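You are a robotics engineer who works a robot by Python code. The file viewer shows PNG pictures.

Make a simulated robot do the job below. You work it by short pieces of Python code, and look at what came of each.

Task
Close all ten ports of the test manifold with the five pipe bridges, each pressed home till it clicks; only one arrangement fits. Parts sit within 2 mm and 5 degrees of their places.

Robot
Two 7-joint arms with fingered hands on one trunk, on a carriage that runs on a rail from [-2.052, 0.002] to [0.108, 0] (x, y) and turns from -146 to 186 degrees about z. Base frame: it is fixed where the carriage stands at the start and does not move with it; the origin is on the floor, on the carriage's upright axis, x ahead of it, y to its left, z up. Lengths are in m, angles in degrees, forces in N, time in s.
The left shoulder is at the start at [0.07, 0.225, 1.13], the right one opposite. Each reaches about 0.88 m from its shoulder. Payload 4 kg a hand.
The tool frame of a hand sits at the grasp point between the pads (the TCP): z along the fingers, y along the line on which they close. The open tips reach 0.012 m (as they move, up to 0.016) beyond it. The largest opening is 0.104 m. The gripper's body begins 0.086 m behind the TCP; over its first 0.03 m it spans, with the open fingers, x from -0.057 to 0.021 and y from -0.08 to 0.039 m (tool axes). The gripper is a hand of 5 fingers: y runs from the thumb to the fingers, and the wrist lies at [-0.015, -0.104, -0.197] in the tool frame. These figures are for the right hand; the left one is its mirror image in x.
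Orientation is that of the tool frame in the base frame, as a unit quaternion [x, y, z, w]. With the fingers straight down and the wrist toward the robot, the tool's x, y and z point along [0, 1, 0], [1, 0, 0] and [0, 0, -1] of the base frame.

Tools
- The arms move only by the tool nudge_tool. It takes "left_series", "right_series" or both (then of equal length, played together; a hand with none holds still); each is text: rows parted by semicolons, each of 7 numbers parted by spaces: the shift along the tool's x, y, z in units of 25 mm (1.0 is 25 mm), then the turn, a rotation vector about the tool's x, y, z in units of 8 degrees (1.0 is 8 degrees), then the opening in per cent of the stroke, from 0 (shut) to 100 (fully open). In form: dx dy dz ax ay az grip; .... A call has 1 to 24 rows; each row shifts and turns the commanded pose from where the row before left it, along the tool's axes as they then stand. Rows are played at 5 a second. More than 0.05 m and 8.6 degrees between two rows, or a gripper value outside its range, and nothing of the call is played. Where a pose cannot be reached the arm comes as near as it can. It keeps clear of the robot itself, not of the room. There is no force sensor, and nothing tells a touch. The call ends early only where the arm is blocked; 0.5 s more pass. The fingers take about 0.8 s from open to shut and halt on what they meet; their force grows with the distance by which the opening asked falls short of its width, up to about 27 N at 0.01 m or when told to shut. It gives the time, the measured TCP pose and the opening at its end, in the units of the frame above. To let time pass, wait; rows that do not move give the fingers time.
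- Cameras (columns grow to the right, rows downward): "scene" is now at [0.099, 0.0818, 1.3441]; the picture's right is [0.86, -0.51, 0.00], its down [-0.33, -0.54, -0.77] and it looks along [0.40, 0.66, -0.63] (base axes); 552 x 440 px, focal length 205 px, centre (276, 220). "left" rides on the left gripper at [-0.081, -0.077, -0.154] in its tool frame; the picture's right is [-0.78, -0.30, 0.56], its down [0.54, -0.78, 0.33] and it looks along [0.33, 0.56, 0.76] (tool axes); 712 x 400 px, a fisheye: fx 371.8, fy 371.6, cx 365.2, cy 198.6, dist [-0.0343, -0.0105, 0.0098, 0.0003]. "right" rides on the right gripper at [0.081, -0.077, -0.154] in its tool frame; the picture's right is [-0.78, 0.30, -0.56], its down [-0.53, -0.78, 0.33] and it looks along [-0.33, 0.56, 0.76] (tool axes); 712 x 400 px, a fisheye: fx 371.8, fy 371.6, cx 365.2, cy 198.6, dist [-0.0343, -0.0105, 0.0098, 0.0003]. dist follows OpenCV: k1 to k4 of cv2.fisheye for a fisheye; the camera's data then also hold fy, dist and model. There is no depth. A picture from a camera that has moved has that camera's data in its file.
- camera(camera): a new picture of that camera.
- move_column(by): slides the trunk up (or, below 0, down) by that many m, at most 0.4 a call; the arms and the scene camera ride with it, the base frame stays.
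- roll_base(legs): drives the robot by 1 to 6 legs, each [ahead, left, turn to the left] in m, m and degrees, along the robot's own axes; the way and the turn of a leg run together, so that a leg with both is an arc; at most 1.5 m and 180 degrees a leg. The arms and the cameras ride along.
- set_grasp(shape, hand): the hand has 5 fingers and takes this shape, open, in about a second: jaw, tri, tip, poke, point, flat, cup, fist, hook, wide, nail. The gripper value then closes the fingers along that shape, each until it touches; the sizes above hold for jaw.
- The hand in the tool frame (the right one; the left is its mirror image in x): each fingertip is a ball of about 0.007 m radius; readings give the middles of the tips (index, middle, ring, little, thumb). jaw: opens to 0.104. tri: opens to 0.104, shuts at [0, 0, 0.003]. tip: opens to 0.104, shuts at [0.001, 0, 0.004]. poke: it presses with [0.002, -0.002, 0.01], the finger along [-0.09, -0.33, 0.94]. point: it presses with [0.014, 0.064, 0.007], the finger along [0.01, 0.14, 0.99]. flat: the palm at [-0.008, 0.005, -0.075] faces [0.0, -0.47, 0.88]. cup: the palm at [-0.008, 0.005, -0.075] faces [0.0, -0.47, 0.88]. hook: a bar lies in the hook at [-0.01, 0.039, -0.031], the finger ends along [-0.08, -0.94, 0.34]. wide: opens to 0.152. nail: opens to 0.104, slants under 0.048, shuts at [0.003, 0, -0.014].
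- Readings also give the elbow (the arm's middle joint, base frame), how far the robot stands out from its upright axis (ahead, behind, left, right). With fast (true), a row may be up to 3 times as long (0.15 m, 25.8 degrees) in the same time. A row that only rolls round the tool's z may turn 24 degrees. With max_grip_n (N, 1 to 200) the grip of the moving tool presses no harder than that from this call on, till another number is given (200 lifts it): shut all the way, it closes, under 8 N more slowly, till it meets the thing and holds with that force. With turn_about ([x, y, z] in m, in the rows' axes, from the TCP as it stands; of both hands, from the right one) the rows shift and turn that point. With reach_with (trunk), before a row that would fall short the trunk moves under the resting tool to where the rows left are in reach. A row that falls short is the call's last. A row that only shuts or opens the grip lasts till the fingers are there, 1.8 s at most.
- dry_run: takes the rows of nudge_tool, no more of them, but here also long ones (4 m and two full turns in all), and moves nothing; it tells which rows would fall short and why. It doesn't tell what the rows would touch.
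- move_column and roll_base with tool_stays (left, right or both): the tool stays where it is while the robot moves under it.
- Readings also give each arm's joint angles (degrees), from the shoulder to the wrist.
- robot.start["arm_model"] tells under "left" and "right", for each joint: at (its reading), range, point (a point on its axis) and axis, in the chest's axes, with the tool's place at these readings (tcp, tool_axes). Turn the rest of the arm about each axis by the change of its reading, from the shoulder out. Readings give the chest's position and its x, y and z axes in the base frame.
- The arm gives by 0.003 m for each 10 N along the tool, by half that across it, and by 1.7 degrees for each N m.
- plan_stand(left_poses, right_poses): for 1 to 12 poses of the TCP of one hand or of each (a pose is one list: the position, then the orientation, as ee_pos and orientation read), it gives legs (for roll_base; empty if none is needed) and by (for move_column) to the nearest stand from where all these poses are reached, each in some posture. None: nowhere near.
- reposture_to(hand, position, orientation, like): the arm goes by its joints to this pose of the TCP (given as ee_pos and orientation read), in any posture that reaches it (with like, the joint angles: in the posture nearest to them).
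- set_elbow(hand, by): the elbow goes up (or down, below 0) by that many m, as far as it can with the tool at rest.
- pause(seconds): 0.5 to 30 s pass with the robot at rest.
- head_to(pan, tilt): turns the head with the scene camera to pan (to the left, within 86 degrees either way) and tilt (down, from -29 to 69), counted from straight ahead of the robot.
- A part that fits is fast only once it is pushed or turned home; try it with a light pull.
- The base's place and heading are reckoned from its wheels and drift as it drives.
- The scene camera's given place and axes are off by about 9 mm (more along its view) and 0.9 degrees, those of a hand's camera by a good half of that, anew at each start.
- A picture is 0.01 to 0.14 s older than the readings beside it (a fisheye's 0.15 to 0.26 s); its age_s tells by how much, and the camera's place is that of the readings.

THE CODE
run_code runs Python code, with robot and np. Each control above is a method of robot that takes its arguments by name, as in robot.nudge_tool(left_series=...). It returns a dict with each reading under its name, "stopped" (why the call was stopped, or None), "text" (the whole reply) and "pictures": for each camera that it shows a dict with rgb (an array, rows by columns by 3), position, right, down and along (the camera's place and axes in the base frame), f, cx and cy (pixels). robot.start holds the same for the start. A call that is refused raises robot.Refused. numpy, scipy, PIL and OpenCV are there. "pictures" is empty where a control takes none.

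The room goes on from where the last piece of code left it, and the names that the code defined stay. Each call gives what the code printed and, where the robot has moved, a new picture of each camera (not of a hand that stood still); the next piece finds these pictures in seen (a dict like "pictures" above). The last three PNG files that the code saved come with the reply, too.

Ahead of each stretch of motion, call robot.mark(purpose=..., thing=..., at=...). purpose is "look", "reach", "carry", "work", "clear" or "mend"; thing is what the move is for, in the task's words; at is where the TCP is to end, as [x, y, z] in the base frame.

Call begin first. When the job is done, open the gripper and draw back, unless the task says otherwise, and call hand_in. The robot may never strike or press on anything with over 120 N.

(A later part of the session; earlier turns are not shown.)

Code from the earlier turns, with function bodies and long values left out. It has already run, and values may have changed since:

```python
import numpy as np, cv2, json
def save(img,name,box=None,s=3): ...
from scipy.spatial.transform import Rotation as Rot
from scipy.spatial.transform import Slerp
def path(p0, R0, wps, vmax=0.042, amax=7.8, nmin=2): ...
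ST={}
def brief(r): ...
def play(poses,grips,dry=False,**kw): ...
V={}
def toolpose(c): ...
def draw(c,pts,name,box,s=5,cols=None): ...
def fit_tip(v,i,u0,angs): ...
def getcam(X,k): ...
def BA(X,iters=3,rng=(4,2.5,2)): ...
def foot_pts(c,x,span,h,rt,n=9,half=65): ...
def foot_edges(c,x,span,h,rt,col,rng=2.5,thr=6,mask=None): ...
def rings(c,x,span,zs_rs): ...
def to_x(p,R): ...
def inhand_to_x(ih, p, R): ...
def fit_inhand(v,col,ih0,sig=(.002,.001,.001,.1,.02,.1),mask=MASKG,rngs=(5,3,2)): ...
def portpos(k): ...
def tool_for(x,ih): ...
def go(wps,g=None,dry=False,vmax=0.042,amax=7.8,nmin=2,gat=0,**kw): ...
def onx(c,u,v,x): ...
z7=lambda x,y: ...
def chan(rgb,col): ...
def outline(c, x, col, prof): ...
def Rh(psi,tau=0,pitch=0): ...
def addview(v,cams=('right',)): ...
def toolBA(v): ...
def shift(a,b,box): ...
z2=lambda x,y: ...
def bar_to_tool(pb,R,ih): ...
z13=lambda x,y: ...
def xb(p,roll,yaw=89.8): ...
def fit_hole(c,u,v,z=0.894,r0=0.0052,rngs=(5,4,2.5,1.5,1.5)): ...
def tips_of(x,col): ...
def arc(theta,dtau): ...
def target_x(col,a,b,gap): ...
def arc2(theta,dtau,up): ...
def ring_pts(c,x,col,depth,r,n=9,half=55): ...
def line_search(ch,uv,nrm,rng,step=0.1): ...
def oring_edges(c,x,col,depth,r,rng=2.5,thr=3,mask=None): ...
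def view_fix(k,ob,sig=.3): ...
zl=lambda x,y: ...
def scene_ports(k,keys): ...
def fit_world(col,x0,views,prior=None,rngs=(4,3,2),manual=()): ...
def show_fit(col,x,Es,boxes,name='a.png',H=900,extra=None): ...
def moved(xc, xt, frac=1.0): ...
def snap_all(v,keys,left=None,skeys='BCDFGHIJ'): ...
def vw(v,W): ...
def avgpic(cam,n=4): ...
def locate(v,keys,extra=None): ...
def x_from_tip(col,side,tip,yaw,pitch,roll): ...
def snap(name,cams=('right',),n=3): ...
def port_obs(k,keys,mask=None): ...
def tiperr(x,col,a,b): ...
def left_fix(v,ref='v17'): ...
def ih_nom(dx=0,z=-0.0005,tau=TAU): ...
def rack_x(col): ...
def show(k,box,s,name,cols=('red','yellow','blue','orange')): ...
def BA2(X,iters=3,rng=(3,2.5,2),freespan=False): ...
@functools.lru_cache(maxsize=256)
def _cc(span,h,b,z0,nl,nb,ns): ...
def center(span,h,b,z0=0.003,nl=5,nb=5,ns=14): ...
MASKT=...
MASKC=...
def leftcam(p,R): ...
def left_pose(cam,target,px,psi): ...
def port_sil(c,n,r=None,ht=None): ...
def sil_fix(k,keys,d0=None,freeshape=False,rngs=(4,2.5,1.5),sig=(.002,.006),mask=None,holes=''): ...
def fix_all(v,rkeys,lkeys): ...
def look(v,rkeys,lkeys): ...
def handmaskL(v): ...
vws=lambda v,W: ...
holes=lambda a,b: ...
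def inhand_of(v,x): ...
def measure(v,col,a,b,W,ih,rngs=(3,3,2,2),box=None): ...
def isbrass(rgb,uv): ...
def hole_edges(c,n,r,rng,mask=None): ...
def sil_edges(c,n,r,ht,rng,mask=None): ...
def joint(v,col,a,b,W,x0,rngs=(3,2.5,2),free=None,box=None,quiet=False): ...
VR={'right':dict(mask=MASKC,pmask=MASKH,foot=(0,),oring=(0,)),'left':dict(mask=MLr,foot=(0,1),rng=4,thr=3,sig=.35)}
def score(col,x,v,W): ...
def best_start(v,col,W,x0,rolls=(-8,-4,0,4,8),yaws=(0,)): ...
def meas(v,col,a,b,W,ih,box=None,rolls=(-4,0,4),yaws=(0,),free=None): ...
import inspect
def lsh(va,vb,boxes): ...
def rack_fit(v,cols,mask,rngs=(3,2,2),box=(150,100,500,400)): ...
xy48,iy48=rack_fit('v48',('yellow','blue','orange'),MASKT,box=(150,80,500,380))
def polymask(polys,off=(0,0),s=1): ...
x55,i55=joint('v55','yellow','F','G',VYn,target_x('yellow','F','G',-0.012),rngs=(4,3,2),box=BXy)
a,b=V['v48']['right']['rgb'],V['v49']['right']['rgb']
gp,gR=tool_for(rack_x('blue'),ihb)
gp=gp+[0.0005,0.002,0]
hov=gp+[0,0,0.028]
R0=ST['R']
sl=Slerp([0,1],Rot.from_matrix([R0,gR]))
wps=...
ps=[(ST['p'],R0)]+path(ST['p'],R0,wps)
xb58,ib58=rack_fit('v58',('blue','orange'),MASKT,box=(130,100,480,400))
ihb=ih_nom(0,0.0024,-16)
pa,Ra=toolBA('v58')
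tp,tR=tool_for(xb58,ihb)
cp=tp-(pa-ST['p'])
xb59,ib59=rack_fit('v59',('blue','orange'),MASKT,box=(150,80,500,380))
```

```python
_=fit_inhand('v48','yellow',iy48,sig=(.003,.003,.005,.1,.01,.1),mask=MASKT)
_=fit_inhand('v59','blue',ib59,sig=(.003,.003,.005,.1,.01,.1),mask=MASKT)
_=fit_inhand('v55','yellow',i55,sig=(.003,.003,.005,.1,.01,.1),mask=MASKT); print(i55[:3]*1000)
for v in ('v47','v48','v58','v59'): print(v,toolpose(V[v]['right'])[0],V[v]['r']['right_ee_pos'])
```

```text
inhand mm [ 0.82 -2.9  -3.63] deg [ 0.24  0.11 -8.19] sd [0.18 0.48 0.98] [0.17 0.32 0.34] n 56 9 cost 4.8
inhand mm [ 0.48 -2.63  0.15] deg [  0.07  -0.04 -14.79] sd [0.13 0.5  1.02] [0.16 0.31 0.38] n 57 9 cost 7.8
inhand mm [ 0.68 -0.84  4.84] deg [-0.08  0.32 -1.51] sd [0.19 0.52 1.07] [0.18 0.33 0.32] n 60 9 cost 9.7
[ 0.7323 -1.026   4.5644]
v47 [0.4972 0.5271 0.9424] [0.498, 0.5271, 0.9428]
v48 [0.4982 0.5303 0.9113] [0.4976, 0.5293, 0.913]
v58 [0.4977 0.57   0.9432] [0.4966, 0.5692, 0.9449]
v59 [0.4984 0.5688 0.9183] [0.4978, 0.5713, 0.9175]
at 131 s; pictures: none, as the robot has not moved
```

```python
p0=ST['p']+[0,0,-0.002]
robot.mark(purpose='reach',thing='blue pipe bridge',at=list(map(float,p0)))
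play([(p0,ST['R'])]*2,[18,7],max_grip_n=6)
snap('v60',('right',),n=3); addview('v60'); brief(ST['r'])
ih60,c,img=fit_inhand('v60','blue',ihb,mask=MASKC); draw(c,img,'a.png',(180,160,440,350),5);
xb60,ib60=rack_fit('v60',('blue','orange'),MASKC,box=(150,80,500,380))
```

```text
t 132.4 stopped None pos [0.4978 0.5696 0.9159] err mm [-1.5 -1.4 -0.5] rot err [-0.37  0.24  0.01] psi -0.08 w 0.0105
  q [76.4, 82.5, -85.1, 113.1, 46.7, -41.2, 50.9] elbow [0.6594, 0.1336, 1.1185] chest [0.1011, -0.0006, 1.1337]
  tips [[0.0079, 0.0113, 0.0036], [-0.0092, 0.0114, 0.0036], [-0.0247, -0.007, -0.0605], [-0.0359, -0.0083, -0.067], [0.0001, -0.0116, 0.002]]
t 132.9 stopped None pos [0.4978 0.5696 0.9158] err mm [-1.5 -1.4 -0.6] rot err [-0.37  0.24  0.01] psi -0.08 w 0.0105
  q [76.4, 82.5, -85.1, 113.1, 46.7, -41.2, 50.9] elbow [0.6594, 0.1336, 1.1185] chest [0.1011, -0.0005, 1.1337]
  tips [[0.0079, 0.0113, 0.0036], [-0.0092, 0.0114, 0.0036], [-0.0247, -0.006, -0.0633], [-0.0362, -0.0071, -0.0699], [-0.0005, -0.0119, 0.0023]]
inhand mm [0.44 0.11 0.  ] deg [  0.22   0.3  -16.39] sd [0.13 0.36 0.7 ] [0.18 0.34 0.34] n 55 9 cost 13.7
dv [ 0.5 -1.8  1.5 -2.4 -1.  -0.4] bridge [0.4975 0.5696 0.9156] [-0.09  0.03 -1.81] tool-cmd mm [-1.2 -3.   0.8] [-0.45  0.15  0.02] in hand [0.5  1.06 1.94] [  0.01  -0.12 -17.35] cost 51.2 163
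at 133 s; pictures: scene, right, a.png
```

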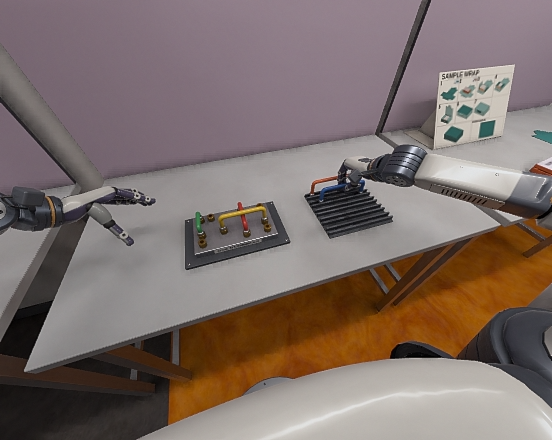

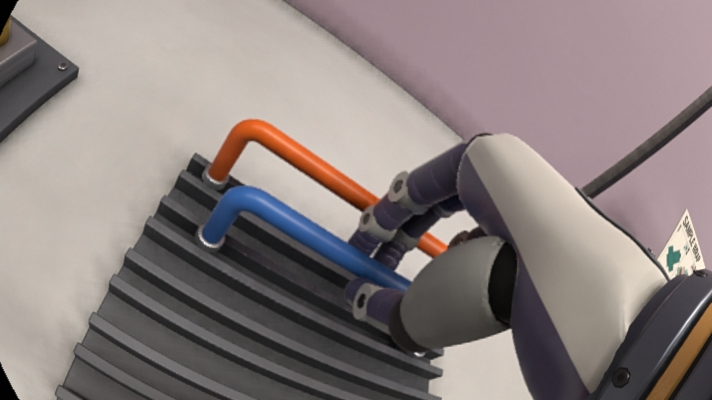

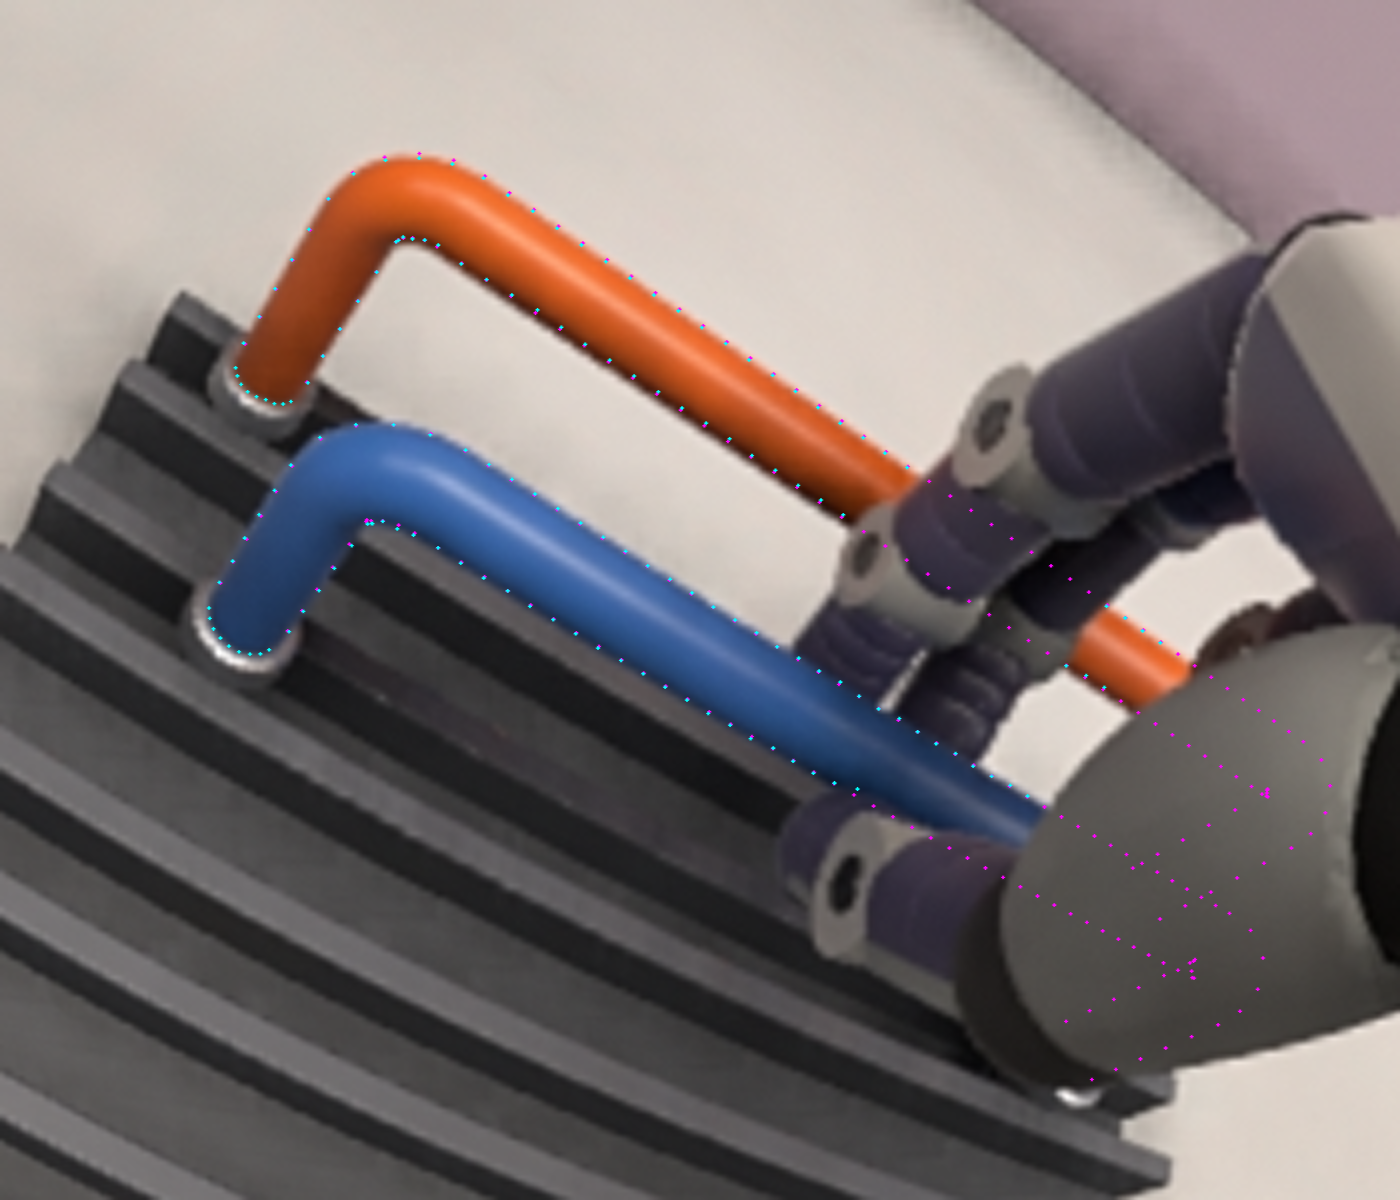

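```python
ihb2=np.r_[0.0005,0.0002,0.0003,np.radians([0.1,0.3,-16.6])]
xt=x_from_tip('blue',0,portpos('B')+[0,0,0.005],-0.002,np.radians(-0.9),0)
tp,tR=tool_for(xt,ihb2); tp=tp+[0.0003,0.0012,0.0003]; print(tp)
P0=ST['p']
wps=[(P0+[-0.001,0,0.024],ST['R']),(np.array([0.46,0.573,0.972]),ST['R']),(np.array([0.34,0.580,1.003]),tR),(np.array([0.225,tp[1],1.010]),tR),(np.r_[tp[0]+0.012,tp[1],0.998],tR),(np.r_[tp[0]+0.001,tp[1],tp[2]+0.014],tR),(tp+[0,0,0.003],tR)]
pp=[(P0+[0,0,0.003],ST['R'])]+path(P0+[0,0,0.003],ST['R'],wps,0.030)+[(tp,tR)]
play(pp,[7]*len(pp),dry=True)
print(np.array([tips_of(inhand_to_x(ihb2,*q),'blue')[0] for q in pp]).round(4))
```

```text
[0.1429 0.5853 0.9646]
18 rows
every row is in reach
right fingertips at the last pose, as now bent (base frame): [[0.135, 0.596, 0.964], [0.152, 0.595, 0.965], [0.166, 0.56, 1.025], [0.177, 0.557, 1.031], [0.143, 0.574, 0.96]]
[[0.4235 0.5705 0.857 ]
 [0.4232 0.5705 0.8679]
 [0.4172 0.5708 0.8885]
 [0.3909 0.5721 0.9065]
 [0.3655 0.5737 0.9171]
 [0.3385 0.5756 0.9258]
 [0.3102 0.5775 0.9326]
 [0.2815 0.5794 0.9373]
 [0.2532 0.5811 0.9403]
 [0.2245 0.5829 0.9428]
 [0.1956 0.5845 0.9447]
 [0.1668 0.5856 0.9459]
 [0.1376 0.5858 0.9457]
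 [0.1062 0.5858 0.9419]
 [0.0811 0.5858 0.9345]
 [0.0692 0.5858 0.9138]
 [0.0683 0.5858 0.9037]
 [0.0683 0.5858 0.9007]]
at 133 s; pictures: scene
```

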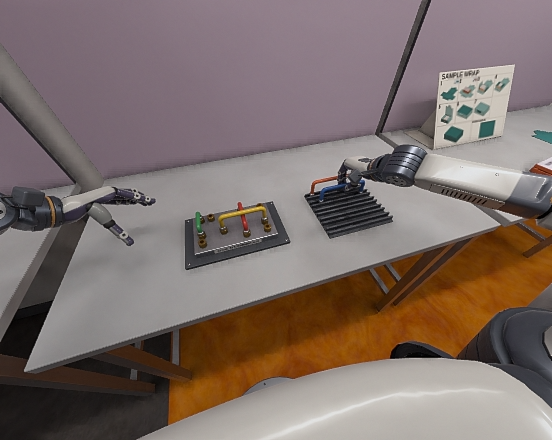

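```python
robot.mark(purpose='carry',thing='blue pipe bridge',at=list(map(float,tp)))
play(pp,[7]*len(pp))
snap('v61',('right','left'),n=4); addview('v61'); brief(ST['r'])
save(V['v61']['left']['rgb'],'b.png',(430,30,660,260),5)
```

```text
t 137.0 stopped None pos [0.1421 0.585  0.9648] err mm [-0.8 -0.3  0.2] rot err [-0.28  0.12  0.26] psi -0.03 w 0.0102
  q [88.6, 28.6, -88.9, 113.1, 35.8, -86.9, 85.2] elbow [0.4715, 0.3766, 1.1255] chest [0.1002, 0.0009, 1.1278]
  tips [[0.0079, 0.0113, 0.0036], [-0.0092, 0.0114, 0.0036], [-0.0256, -0.0042, -0.0659], [-0.0369, -0.0065, -0.0712], [-0.0005, -0.0119, 0.0023]]
t 137.5 stopped None pos [0.1422 0.5849 0.9648] err mm [-0.7 -0.4  0.2] rot err [-0.28  0.12  0.26] psi -0.03 w 0.0102
  q [88.6, 28.7, -88.9, 113.1, 35.9, -86.8, 85.2] elbow [0.4716, 0.3789, 1.1217] chest [0.1003, 0.0009, 1.1278]
  tips [[0.0079, 0.0113, 0.0036], [-0.0092, 0.0114, 0.0036], [-0.0256, -0.0042, -0.0659], [-0.0369, -0.0065, -0.0712], [-0.0005, -0.0119, 0.0023]]
at 138 s; pictures: scene, right, b.png
```

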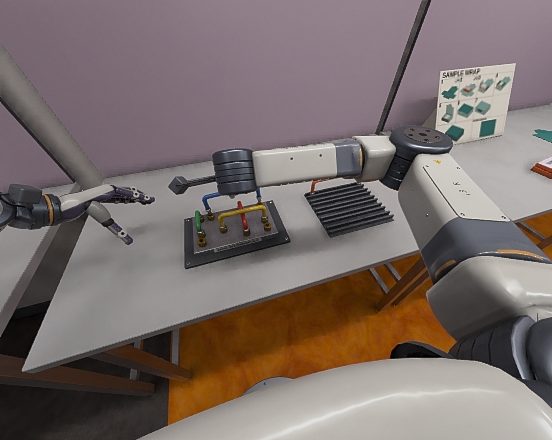

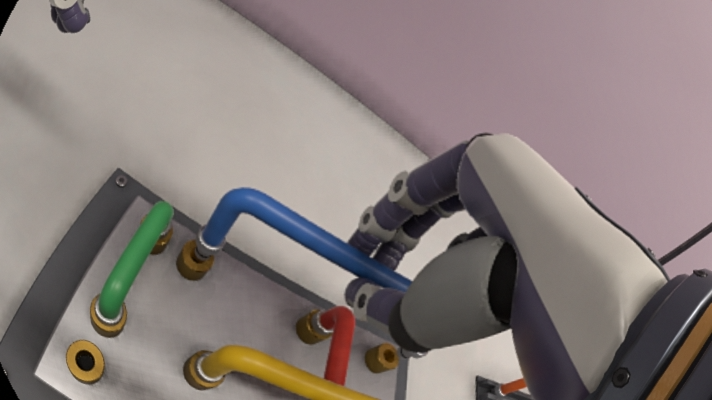

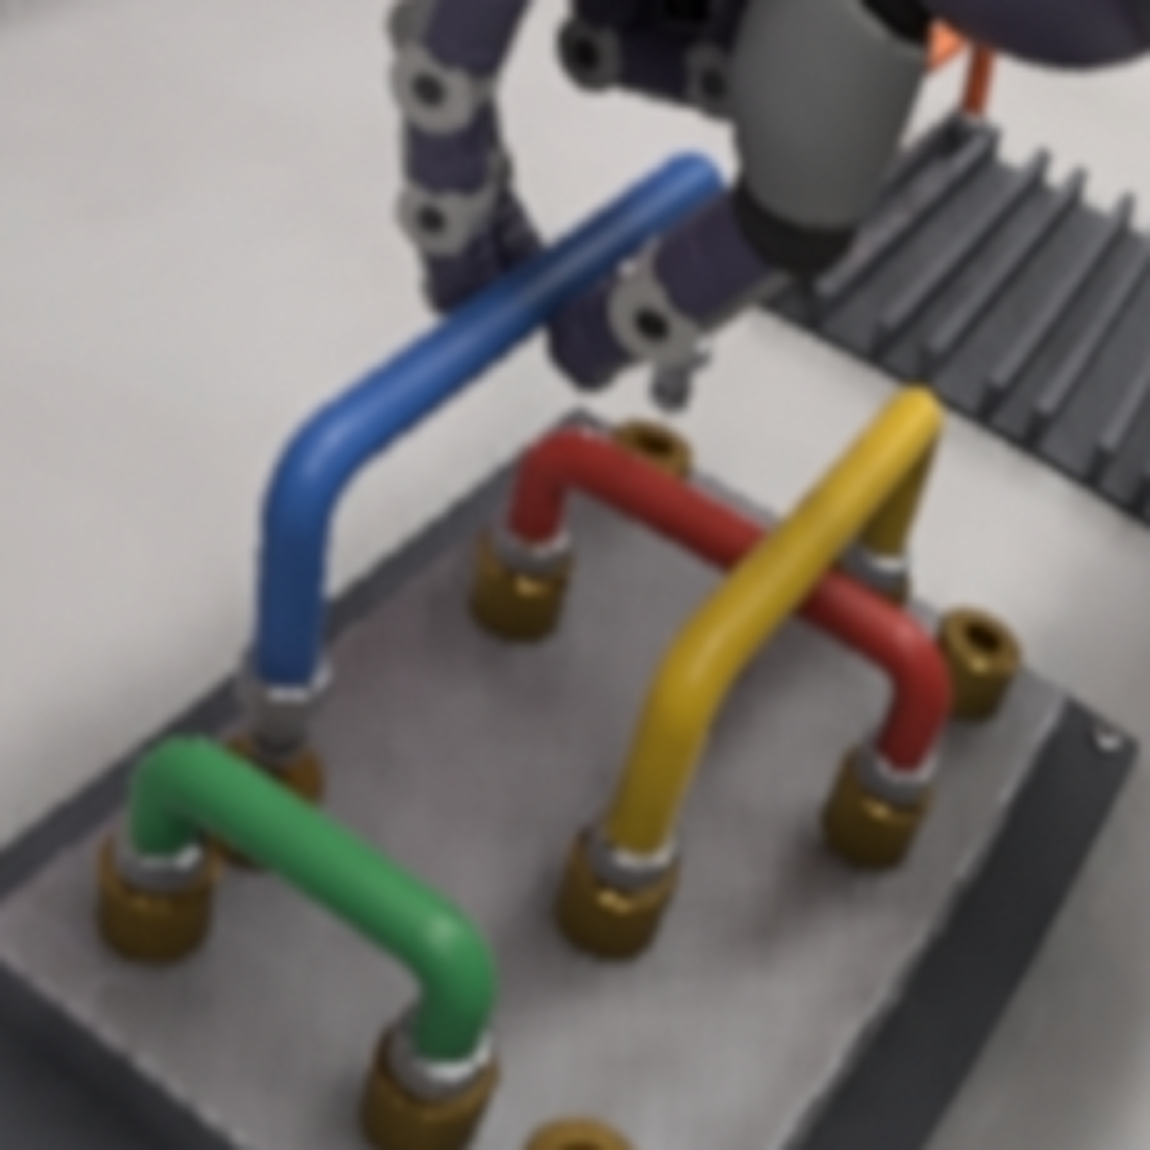

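```python
src=inspect.getsource(joint).replace("for n in (free if k=='right' else free+'AE')","for n in SILK[k]")
exec(src)
SILK={'right':'ABCDEFH','left':'ABCDEFHIJ'}
MLb=polymask([[(552,318),(640,245),(722,190),(760,260),(720,340),(620,390),(550,380)]],(430,30),5)
VB={'right':dict(VR['right']),'left':dict(VR['left'],mask=MLb,foot=(0,),oring=(0,))}
VBn={k:dict(o,oring=()) for k,o in VB.items()}
fix_all('v61','HD','CFHIJ')
BXb=((160,170,440,380),(460,45,590,215))
x61,i61=meas('v61','blue','B','D',VB,ihb2,box=BXb,rolls=(-2,0,2))
```

```text
ports ['H', 'D'] dv [ 0.4  0.3  0.5  0.6 -2.  -1.5] res px [ 0.   -0.    0.01  0.  ]
('v61', 'left') dv [ 1.15  0.44 -2.21 -1.28 -2.37 -2.88  9.33 14.89] rms px 0.32 n [17, 18, 24, 16, 16]
scores [131, 130, 130]
v61 x [0.1416 0.5842 0.9655] [-0.14 -2.38  0.06] h 41.4 b 11.0 nui [ 5.59  0.34  5.24 10.1  14.92  5.15  0.42  4.83  9.46 15.21]
   rms {'r.tube': (55, 0.3), 'r.foot': (9, 0.31), 'r.oring': (9, 0.18), 'r.hole': (51, 0.19), 'r.sil': (105, 0.55), 'l.tube': (68, 0.28), 'l.foot': (9, 0.46), 'l.oring': (9, 0.43), 'l.hole': (39, 0.28), 'l.sil': (126, 0.45)} tip sd [0.11 0.2  0.23 0.1  0.36 0.35]
tip error mm B [ 1.17 -0.09  4.66] D [ 1.04 -0.13 10.89]
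   in hand [ 0.45 -0.09 -0.7 ] [  0.35  -1.14 -16.31] dvR [ 0.4  0.3  0.5  0.2 -3.  -2. ]
at 138 s; pictures: a.png, b.png
```

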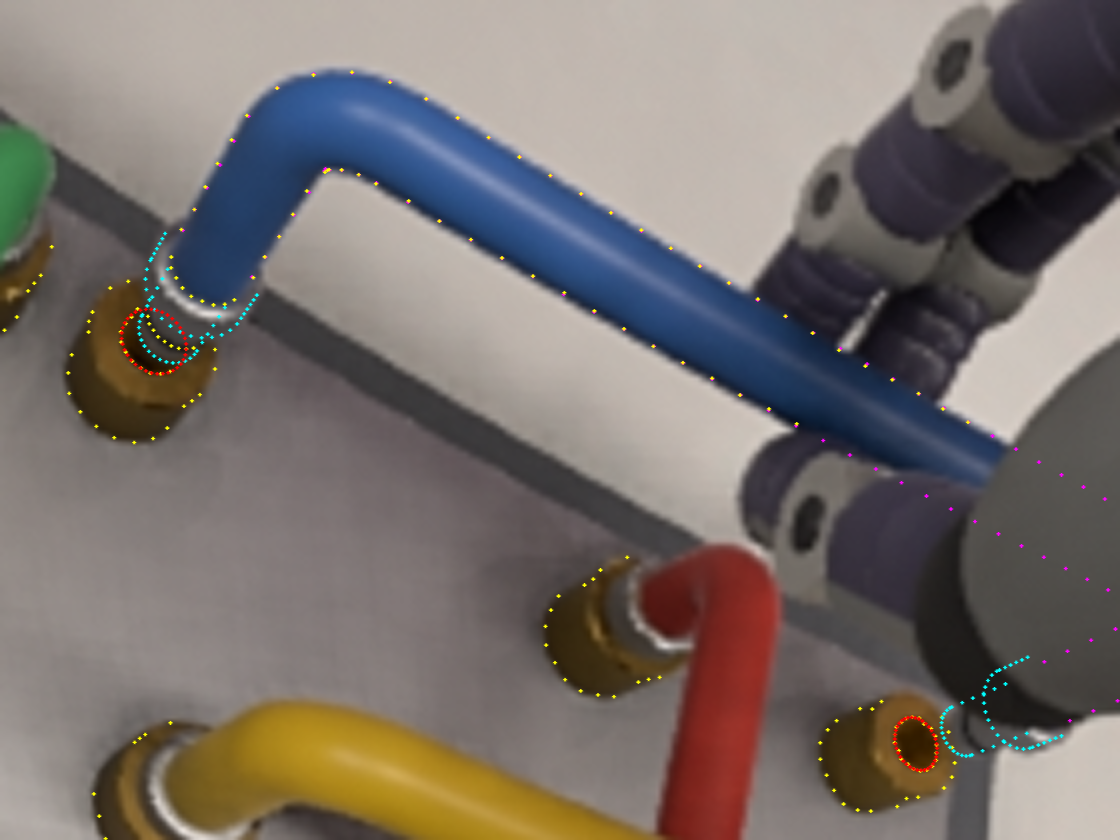

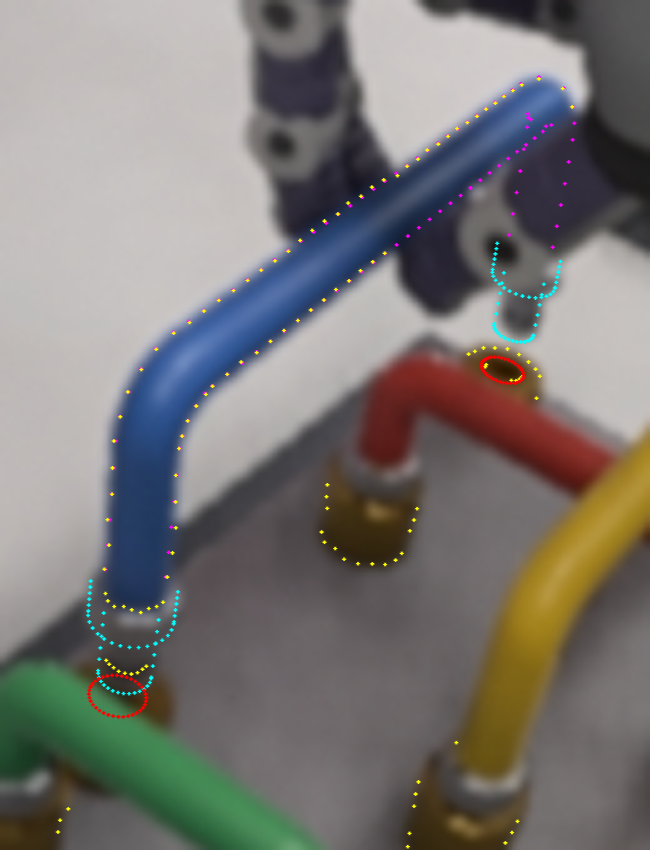

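```python
xt=x_from_tip('blue',0,portpos('B')+[0,0,0.0009],-0.001,np.radians(-0.7),x61[5])
tp,tR=moved(x61,xt); print((tp-ST['p'])*1000)
robot.mark(purpose='carry',thing='blue pipe bridge',at=list(map(float,tp)))
go([(tp,tR)],vmax=0.003)
look('v62','HD','CFHIJ')
x62,i62=joint('v62','blue','B','D',VB,inhand_to_x(i61,*toolBA('v62')),rngs=(3,2.5,2),box=BXb)
```

```text
[ 0.6882  0.1946 -5.9471]
t 138.6 stopped None pos [0.142  0.5841 0.9596] err mm [-1.5 -1.4  1. ] rot err [-0.27  0.27  0.33] psi 0.11 w 0.0102
  q [87.4, 29.6, -88.7, 113.7, 34.9, -85.4, 86.3] elbow [0.4746, 0.3791, 1.1125] chest [0.1003, 0.0009, 1.1278]
  tips [[0.0079, 0.0113, 0.0036], [-0.0092, 0.0114, 0.0036], [-0.0256, -0.0042, -0.0659], [-0.0369, -0.0065, -0.0712], [-0.0005, -0.0119, 0.0023]]
ports ['H'] dv [ 0.3  0.2 -0.   0.5 -0.8  0.2] res px [ 0. -0.]
('v62', 'left') dv [ 1.34  0.73 -2.4  -1.26 -2.2  -3.66  9.33 14.89] rms px 0.29 n [15, 17, 24, 15, 16]
t 139.1 stopped None pos [0.1422 0.5842 0.9595] err mm [-1.3 -1.3  0.9] rot err [-0.39  0.08  0.07] psi -0.15 w 0.0102
  q [87.4, 29.6, -88.7, 113.7, 34.9, -85.4, 86.3] elbow [0.4746, 0.3791, 1.1125] chest [0.1003, 0.0009, 1.1278]
  tips [[0.0079, 0.0113, 0.0036], [-0.0092, 0.0114, 0.0036], [-0.0256, -0.0042, -0.0659], [-0.0369, -0.0065, -0.0712], [-0.0005, -0.0119, 0.0023]]
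v62 x [0.1422 0.5836 0.9602] [-0.32 -0.82 -0.01] h 41.5 b 10.8 nui [ 5.55  0.34  5.24 10.17 14.89  5.15  0.36  4.85  9.47 15.08]
   rms {'r.tube': (55, 0.27), 'r.foot': (9, 0.25), 'r.oring': (9, 0.22), 'r.hole': (27, 0.13), 'r.sil': (96, 0.51), 'l.tube': (66, 0.32), 'l.foot': (9, 0.45), 'l.oring': (9, 0.2), 'l.hole': (33, 0.27), 'l.sil': (121, 0.43)} tip sd [0.12 0.19 0.25 0.12 0.48 0.6 ]
tip error mm B [ 0.06 -0.56  1.31] D [ 0.04 -1.06  3.47]
   in hand [ 0.63 -0.51 -1.48] [  0.26  -1.44 -16.19] dvR [ 0.5  0.2 -0.3 -1.7 -1.1 -1.2]
at 139 s; pictures: scene, right, a.png, b.png
```

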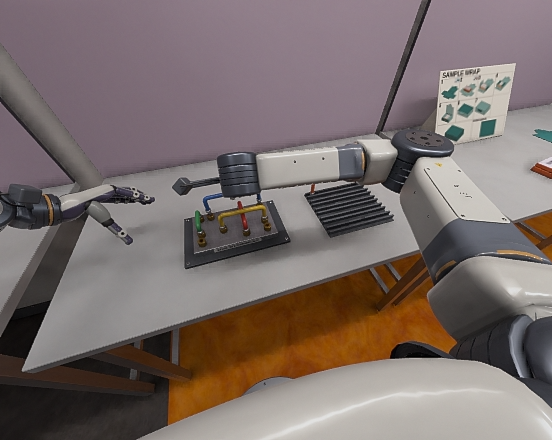

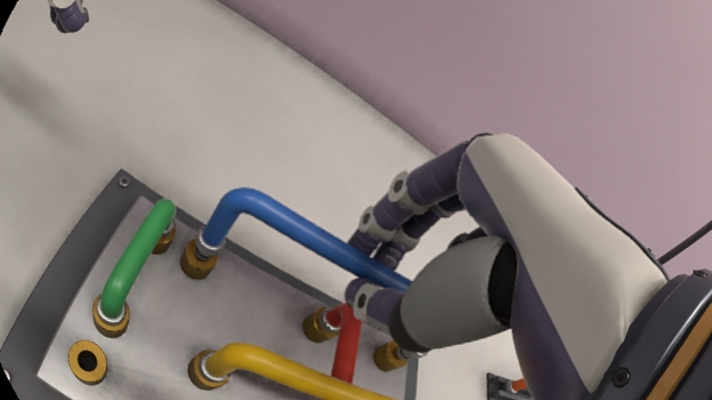

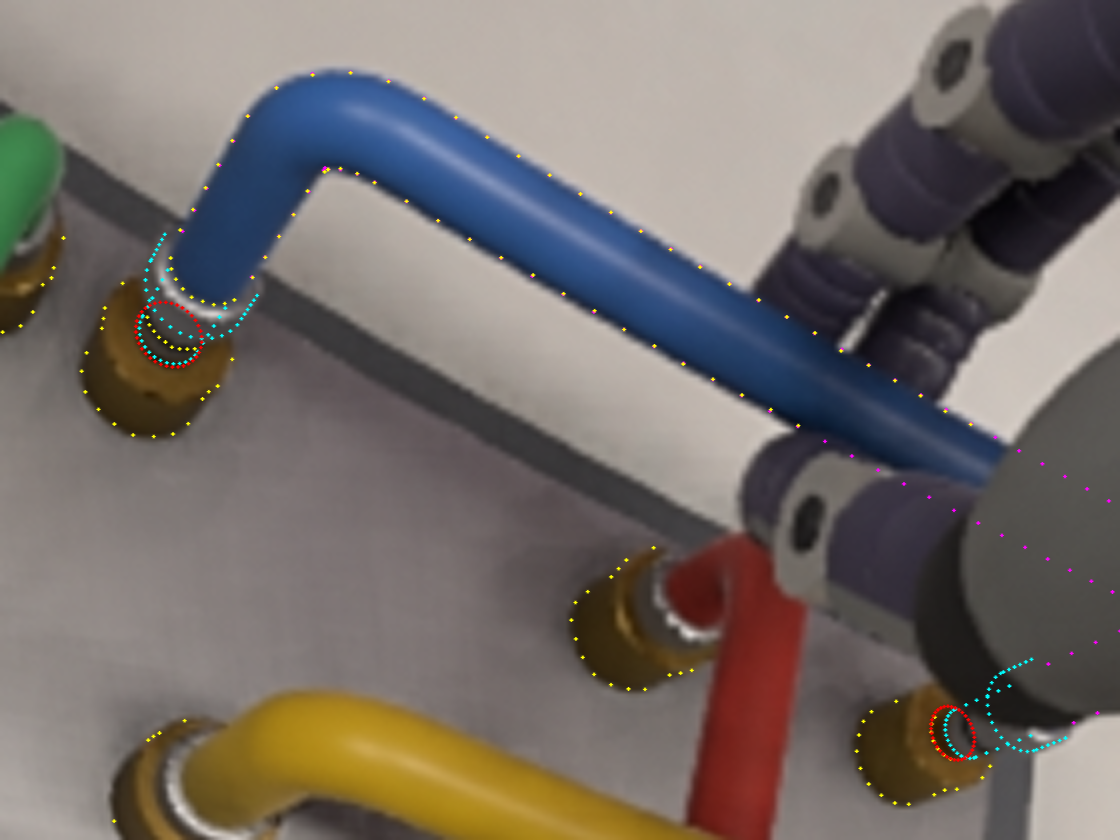

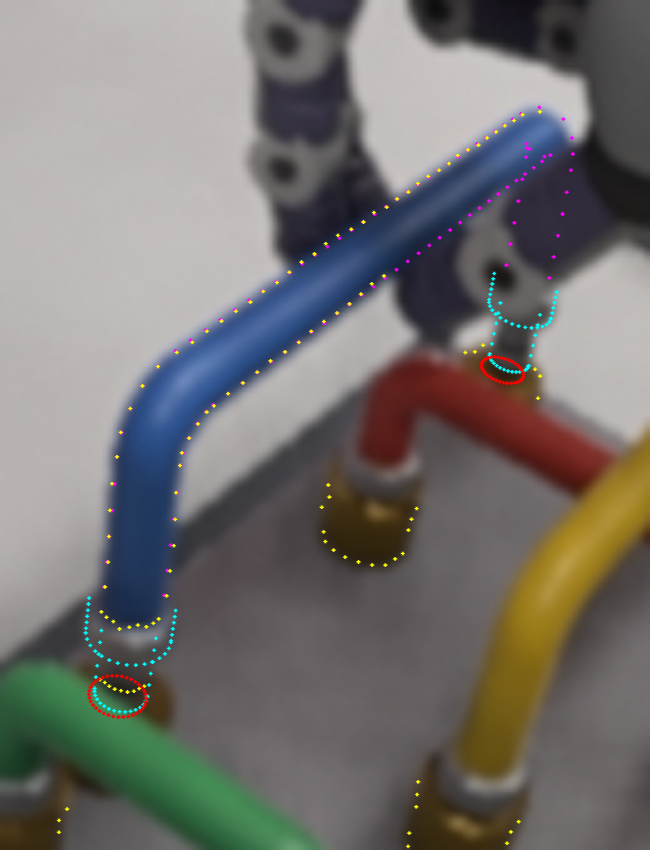

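```python
R1=Rot.from_euler('z',0.15,degrees=True).as_matrix()@ST['R']
p1=ST['p']+[0,0.0007,-0.0005]; p2=p1+[0,0,-0.006]
robot.mark(purpose='carry',thing='blue pipe bridge',at=list(map(float,p2)))
play([(p1,R1),(p1+[0,0,-0.0013],R1),(p1+[0,0,-0.0036],R1),(p2,R1)],[7]*4)
look('v63','HD','CFHIJ')
x63,i63=joint('v63','blue','B','D',VBn,inhand_to_x(i62,*toolBA('v63')),rngs=(4,3,2),box=BXb)
```

```text
t 140.2 stopped None pos [0.1428 0.5853 0.9529] err mm [-0.7 -0.9  0.8] rot err [-0.39  0.08 -0.08] psi -0.15 w 0.0102
  q [86.7, 29.6, -89.1, 113.6, 33.9, -85.1, 86.6] elbow [0.4755, 0.3775, 1.1087] chest [0.1004, 0.0009, 1.1278]
  tips [[0.0079, 0.0113, 0.0036], [-0.0092, 0.0114, 0.0036], [-0.0256, -0.0042, -0.0659], [-0.0369, -0.0065, -0.0712], [-0.0005, -0.0119, 0.0023]]
ports ['H'] dv [-0.1 -0.3 -0.  -0.5 -0.   0.9] res px [-0.  0.]
('v63', 'left') dv [ 1.39  0.9  -2.34 -2.27 -2.32 -3.56  9.33 14.89] rms px 0.3 n [16, 15, 24, 15, 16]
t 140.7 stopped None pos [0.1427 0.5852 0.9529] err mm [-0.8 -1.   0.8] rot err [-0.39  0.08 -0.08] psi -0.15 w 0.0102
  q [86.7, 29.6, -89.1, 113.6, 34.0, -85.1, 86.6] elbow [0.4755, 0.3775, 1.1087] chest [0.1004, 0.0009, 1.1278]
  tips [[0.0079, 0.0113, 0.0036], [-0.0092, 0.0114, 0.0036], [-0.0256, -0.0042, -0.0659], [-0.0369, -0.0065, -0.0712], [-0.0005, -0.0119, 0.0023]]
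v63 x [0.1423 0.5843 0.953 ] [-0.08 -0.79 -0.49] h 41.5 b 10.8 nui [ 5.55  0.05  5.23 10.15 15.12  5.15 -0.37  4.86  9.46 15.13]
   rms {'r.tube': (55, 0.29), 'r.foot': (9, 0.14), 'r.hole': (25, 0.13), 'r.sil': (94, 0.53), 'l.tube': (66, 0.32), 'l.foot': (9, 0.2), 'l.hole': (33, 0.26), 'l.sil': (120, 0.44)} tip sd [0.19 0.3  0.28 0.18 0.65 0.82]
tip error mm B [ 0.09 -0.68 -5.99] D [ 0.08 -0.56 -3.92]
   in hand [ 0.53 -0.32 -0.98] [  0.46  -1.27 -16.64] dvR [-0.  -0.3 -0.6 -2.7 -1.8 -0.9]
at 141 s; pictures: scene, right, a.png, b.png
```

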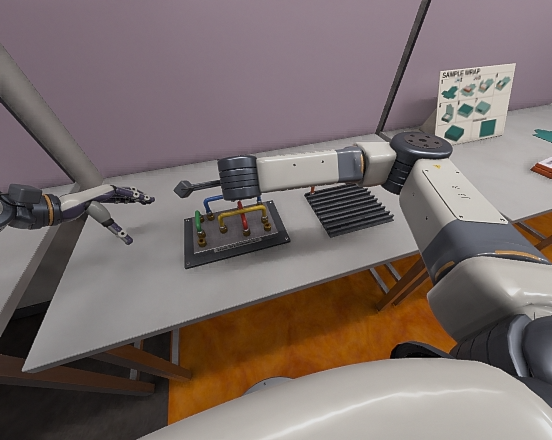

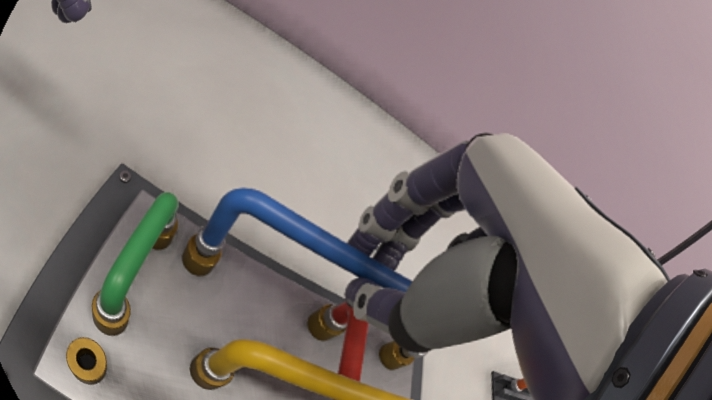

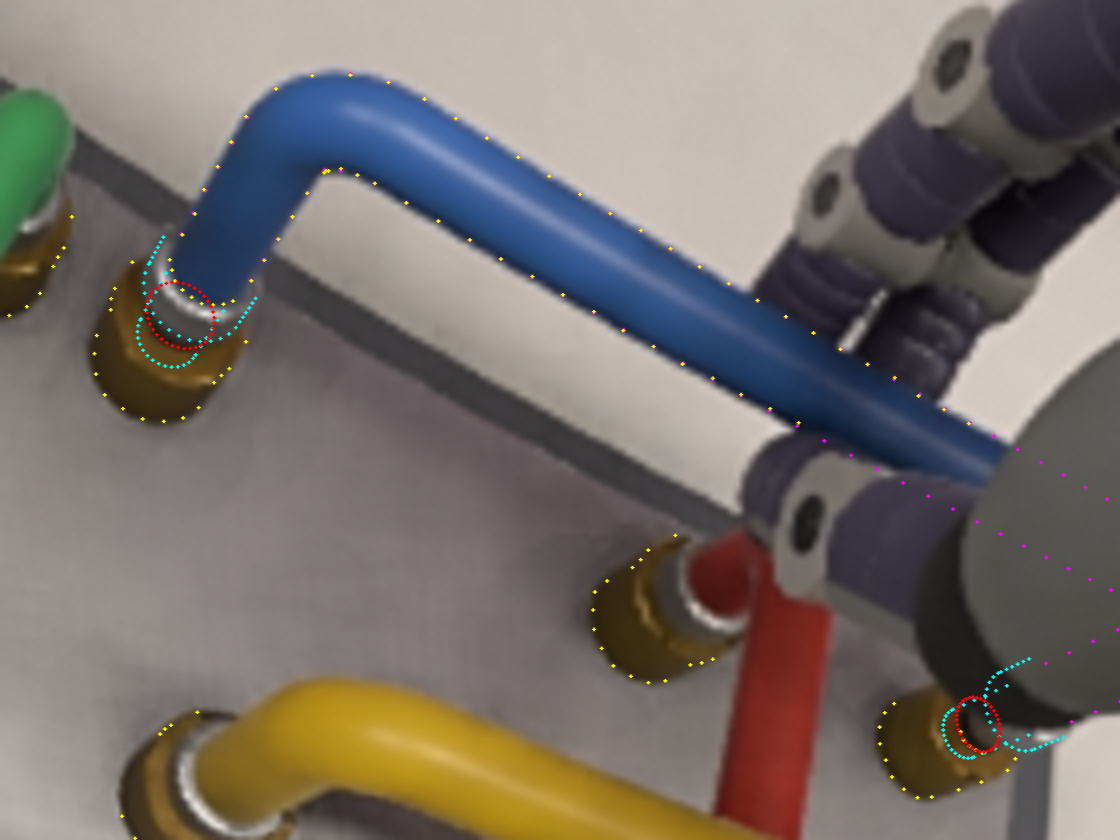

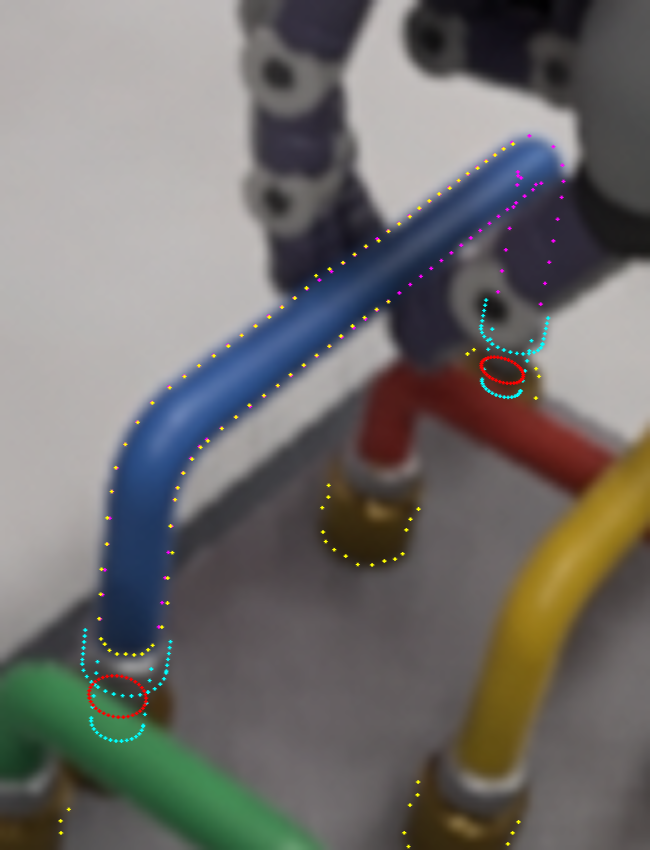

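```python
xt=target_x('blue','B','D',-0.0122); xt[5]=x63[5]*0.5
tp,tR=moved(x63,xt); print((tp-ST['p'])*1000)
pe=tp+[0,0,-0.008]
robot.mark(purpose='work',thing='blue pipe bridge',at=list(map(float,pe)))
go([(tp,tR)],vmax=0.004)
ps=[(tp,tR)]+path(tp,tR,[(pe,tR)],0.003)
play(ps,[0]*len(ps),max_grip_n=25)
look('v64','HD','CFHIJ'); print((toolBA('v64')[0]-ST['p'])*1000)
x64,i64=joint('v64','blue','B','D',VBn,target_x('blue','B','D',-0.013),rngs=(4,3,2),box=BXb)
```

```text
[ 0.7668  0.0813 -7.2477]
t 141.5 stopped None pos [0.1439 0.5854 0.9442] err mm [-0.4 -0.9 -0.7] rot err [-0.28  0.31  0.11] psi 0.00 w 0.0102
  q [85.5, 30.2, -89.3, 113.9, 32.5, -84.2, 87.5] elbow [0.4803, 0.3753, 1.1029] chest [0.1003, 0.0009, 1.1278]
  tips [[0.0079, 0.0113, 0.0036], [-0.0092, 0.0114, 0.0036], [-0.0256, -0.0042, -0.0659], [-0.0369, -0.0065, -0.0712], [-0.0005, -0.0119, 0.0023]]
t 143.7 stopped None pos [0.1443 0.5839 0.934 ] err mm [-0.  -2.4 -2.9] rot err [-0.17  0.1  -0.03] psi -0.14 w 0.0026
  q [84.4, 30.1, -90.6, 113.7, 30.6, -83.5, 88.5] elbow [0.4809, 0.375, 1.1006] chest [0.101, -0.0001, 1.1303]
  tips [[0.0082, 0.0059, 0.0031], [-0.006, 0.0035, 0.0021], [-0.024, -0.0045, -0.0647], [-0.0367, -0.0062, -0.0701], [0.0002, -0.0044, 0.0006]]
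ports ['H'] dv [-0.1  0.9  0.1  0.7  0.7 -3.6] res px [ 0.   -0.01]
('v64', 'left') dv [ 1.53  1.35 -2.29 -1.4  -1.36 -4.72  9.33 14.89] rms px 0.3 n [16, 16, 24, 15, 16]
t 144.2 stopped None pos [0.1443 0.5841 0.9342] err mm [-0.  -2.2 -2.7] rot err [-0.17  0.1  -0.03] psi -0.14 w 0.0009
  q [84.4, 30.2, -90.6, 113.7, 30.6, -83.5, 88.5] elbow [0.4815, 0.374, 1.1023] chest [0.1009, 0.0002, 1.1302]
  tips [[0.0082, 0.0059, 0.0031], [-0.0062, 0.0042, 0.0021], [-0.024, -0.0045, -0.0647], [-0.0367, -0.0062, -0.0701], [-0.0008, -0.0051, 0.0024]]
[ 0.1959 -1.2571 -2.8172]
v64 x [0.1431 0.5837 0.9448] [0.41 0.18 0.21] h 41.3 b 10.8 nui [ 5.55 -0.03  5.27 10.2  14.8   5.2  -0.34  4.89  9.48 15.03]
   rms {'r.tube': (55, 0.26), 'r.foot': (9, 0.2), 'r.hole': (20, 0.11), 'r.sil': (82, 0.45), 'l.tube': (55, 0.25), 'l.foot': (9, 0.29), 'l.hole': (33, 0.24), 'l.sil': (115, 0.39)} tip sd [0.17 0.28 0.3  0.18 0.63 0.8 ]
tip error mm B [ -0.14  -1.16 -12.65] D [ -0.15   0.24 -13.12]
   in hand [  1.56   1.53 -10.3 ] [  0.99  -0.95 -16.4 ] dvR [-0.2  1.   0.7 -1.8 -0.8 -2.6]
at 144 s; pictures: scene, right, a.png, b.png
```

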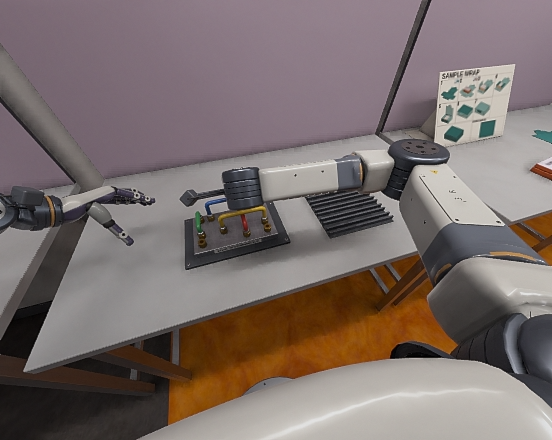

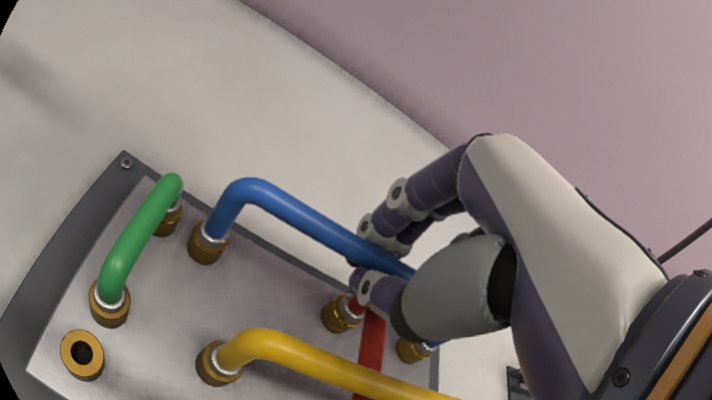

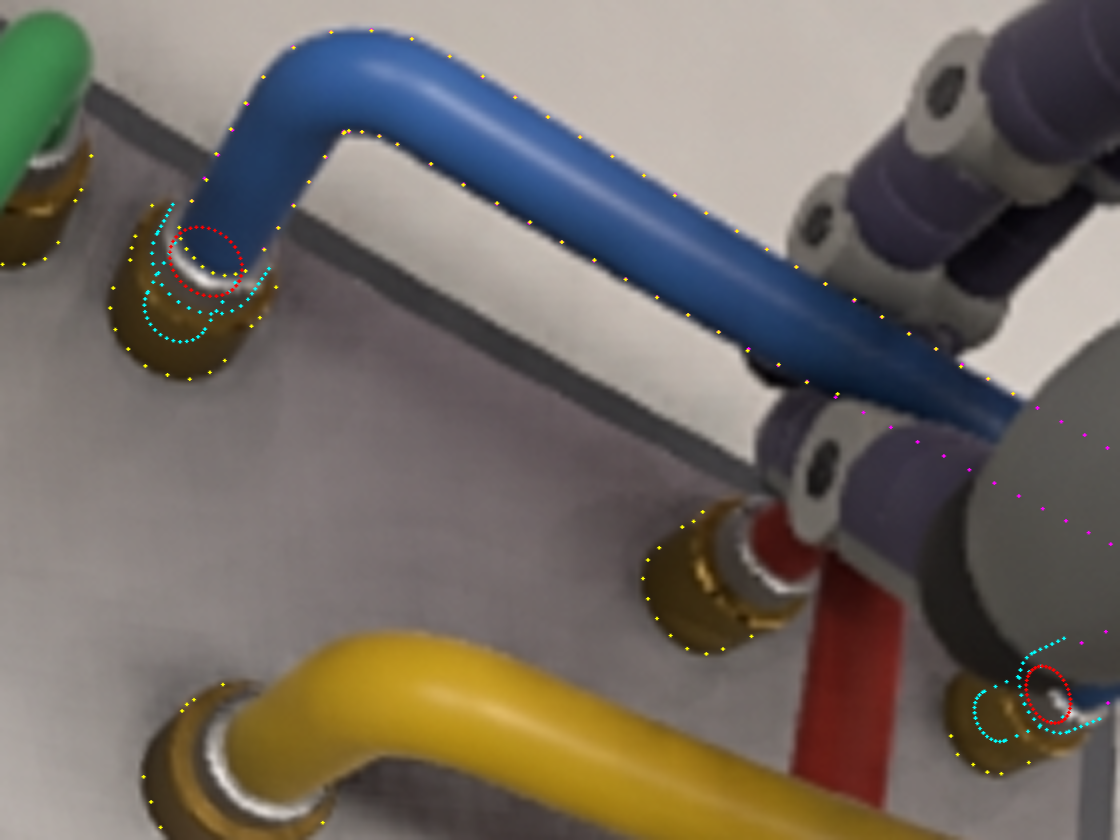

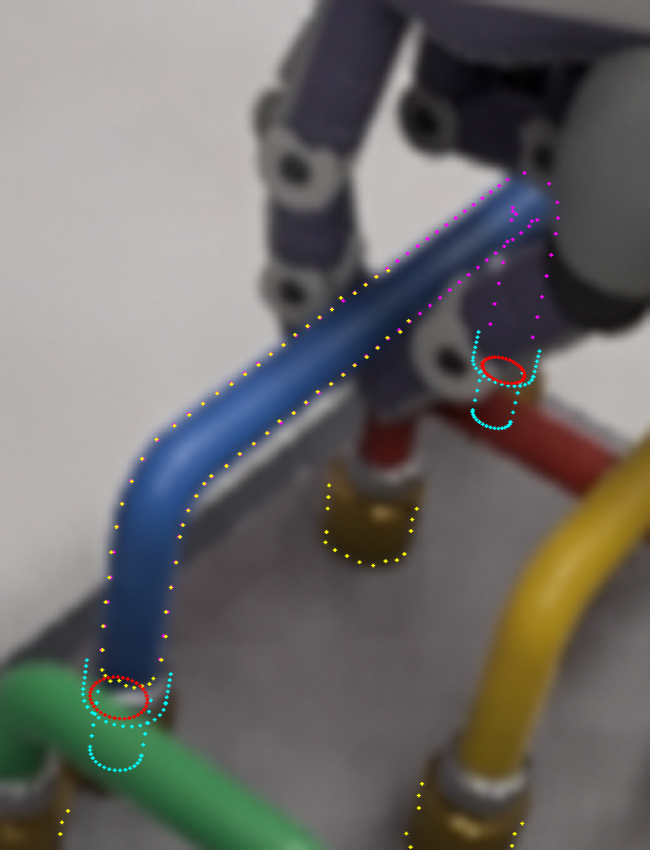

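```python
xt=target_x('blue','B','D',-0.013)
tp,tR=tool_for(xt,ih_nom(0,0.0034,-4)); tp=tp+[0.0003,0.0006,0.0]; print(tp)
robot.mark(purpose='mend',thing='blue pipe bridge',at=list(map(float,tp)))
ps=[(ST['p'],ST['R'])]+path(ST['p'],ST['R'],[(tp,tR)],0.005,5)
play(ps,[18]*len(ps))
look('v65','HD','CFHIJ'); print((toolBA('v65')[0]-ST['p'])*1000)
x65,i65=joint('v65','blue','B','D',VBn,target_x('blue','B','D',-0.013),rngs=(4,3,2),box=BXb)
```

```text
[0.1433 0.5853 0.9483]
t 146.4 stopped None pos [0.1422 0.5844 0.9489] err mm [-1.1 -0.9  0.6] rot err [-0.22  0.24 -0.1 ] psi -0.22 w 0.0168
  q [87.3, 27.8, -85.5, 105.9, 48.6, -85.0, 78.7] elbow [0.4645, 0.3799, 1.1193] chest [0.1008, -0.0004, 1.1302]
  tips [[0.009, 0.0162, 0.004], [-0.0082, 0.0159, 0.0043], [-0.0252, -0.0071, -0.0546], [-0.0361, -0.0081, -0.0618], [-0.0001, -0.0168, 0.0032]]
ports ['H'] dv [ 0.1 -0.  -0.  -0.  -0.2  0.5] res px [0. 0.]
('v65', 'left') dv [ 1.38  0.77 -2.36 -2.34 -1.97 -2.93  9.33 14.89] rms px 0.25 n [15, 15, 24, 15, 16]
t 146.9 stopped None pos [0.1421 0.5845 0.949 ] err mm [-1.2 -0.8  0.7] rot err [-0.1   0.23  0.02] psi -0.11 w 0.0168
  q [87.3, 27.8, -85.6, 105.9, 48.6, -85.0, 78.8] elbow [0.4645, 0.3799, 1.1193] chest [0.1008, -0.0004, 1.1302]
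  tips [[0.009, 0.0162, 0.004], [-0.0082, 0.0159, 0.0043], [-0.0252, -0.0071, -0.0546], [-0.0361, -0.0081, -0.0618], [-0.0001, -0.0168, 0.0032]]
[-0.9593 -1.0866  0.0082]
v65 x [0.1428 0.5832 0.9451] [-0.09 -0.33  0.2 ] h 41.5 b 10.8 nui [ 5.55 -0.1   5.2  10.26 14.8   5.11 -0.03  4.88  9.48 14.95]
   rms {'r.tube': (53, 0.25), 'r.foot': (9, 0.21), 'r.sil': (69, 0.48), 'l.tube': (55, 0.35), 'l.foot': (9, 0.16), 'l.hole': (32, 0.32), 'l.sil': (114, 0.38)} tip sd [0.22 0.26 0.33 0.21 0.55 0.91]
tip error mm B [  0.14  -1.03 -13.18] D [  0.14  -0.93 -12.32]
   in hand [-0.36 -0.82  3.72] [ 0.28 -0.34 -3.65] dvR [ 0.2 -0.4  0.6 -0.4 -3.3 -2.7]
at 147 s; pictures: scene, right, a.png, b.png
```

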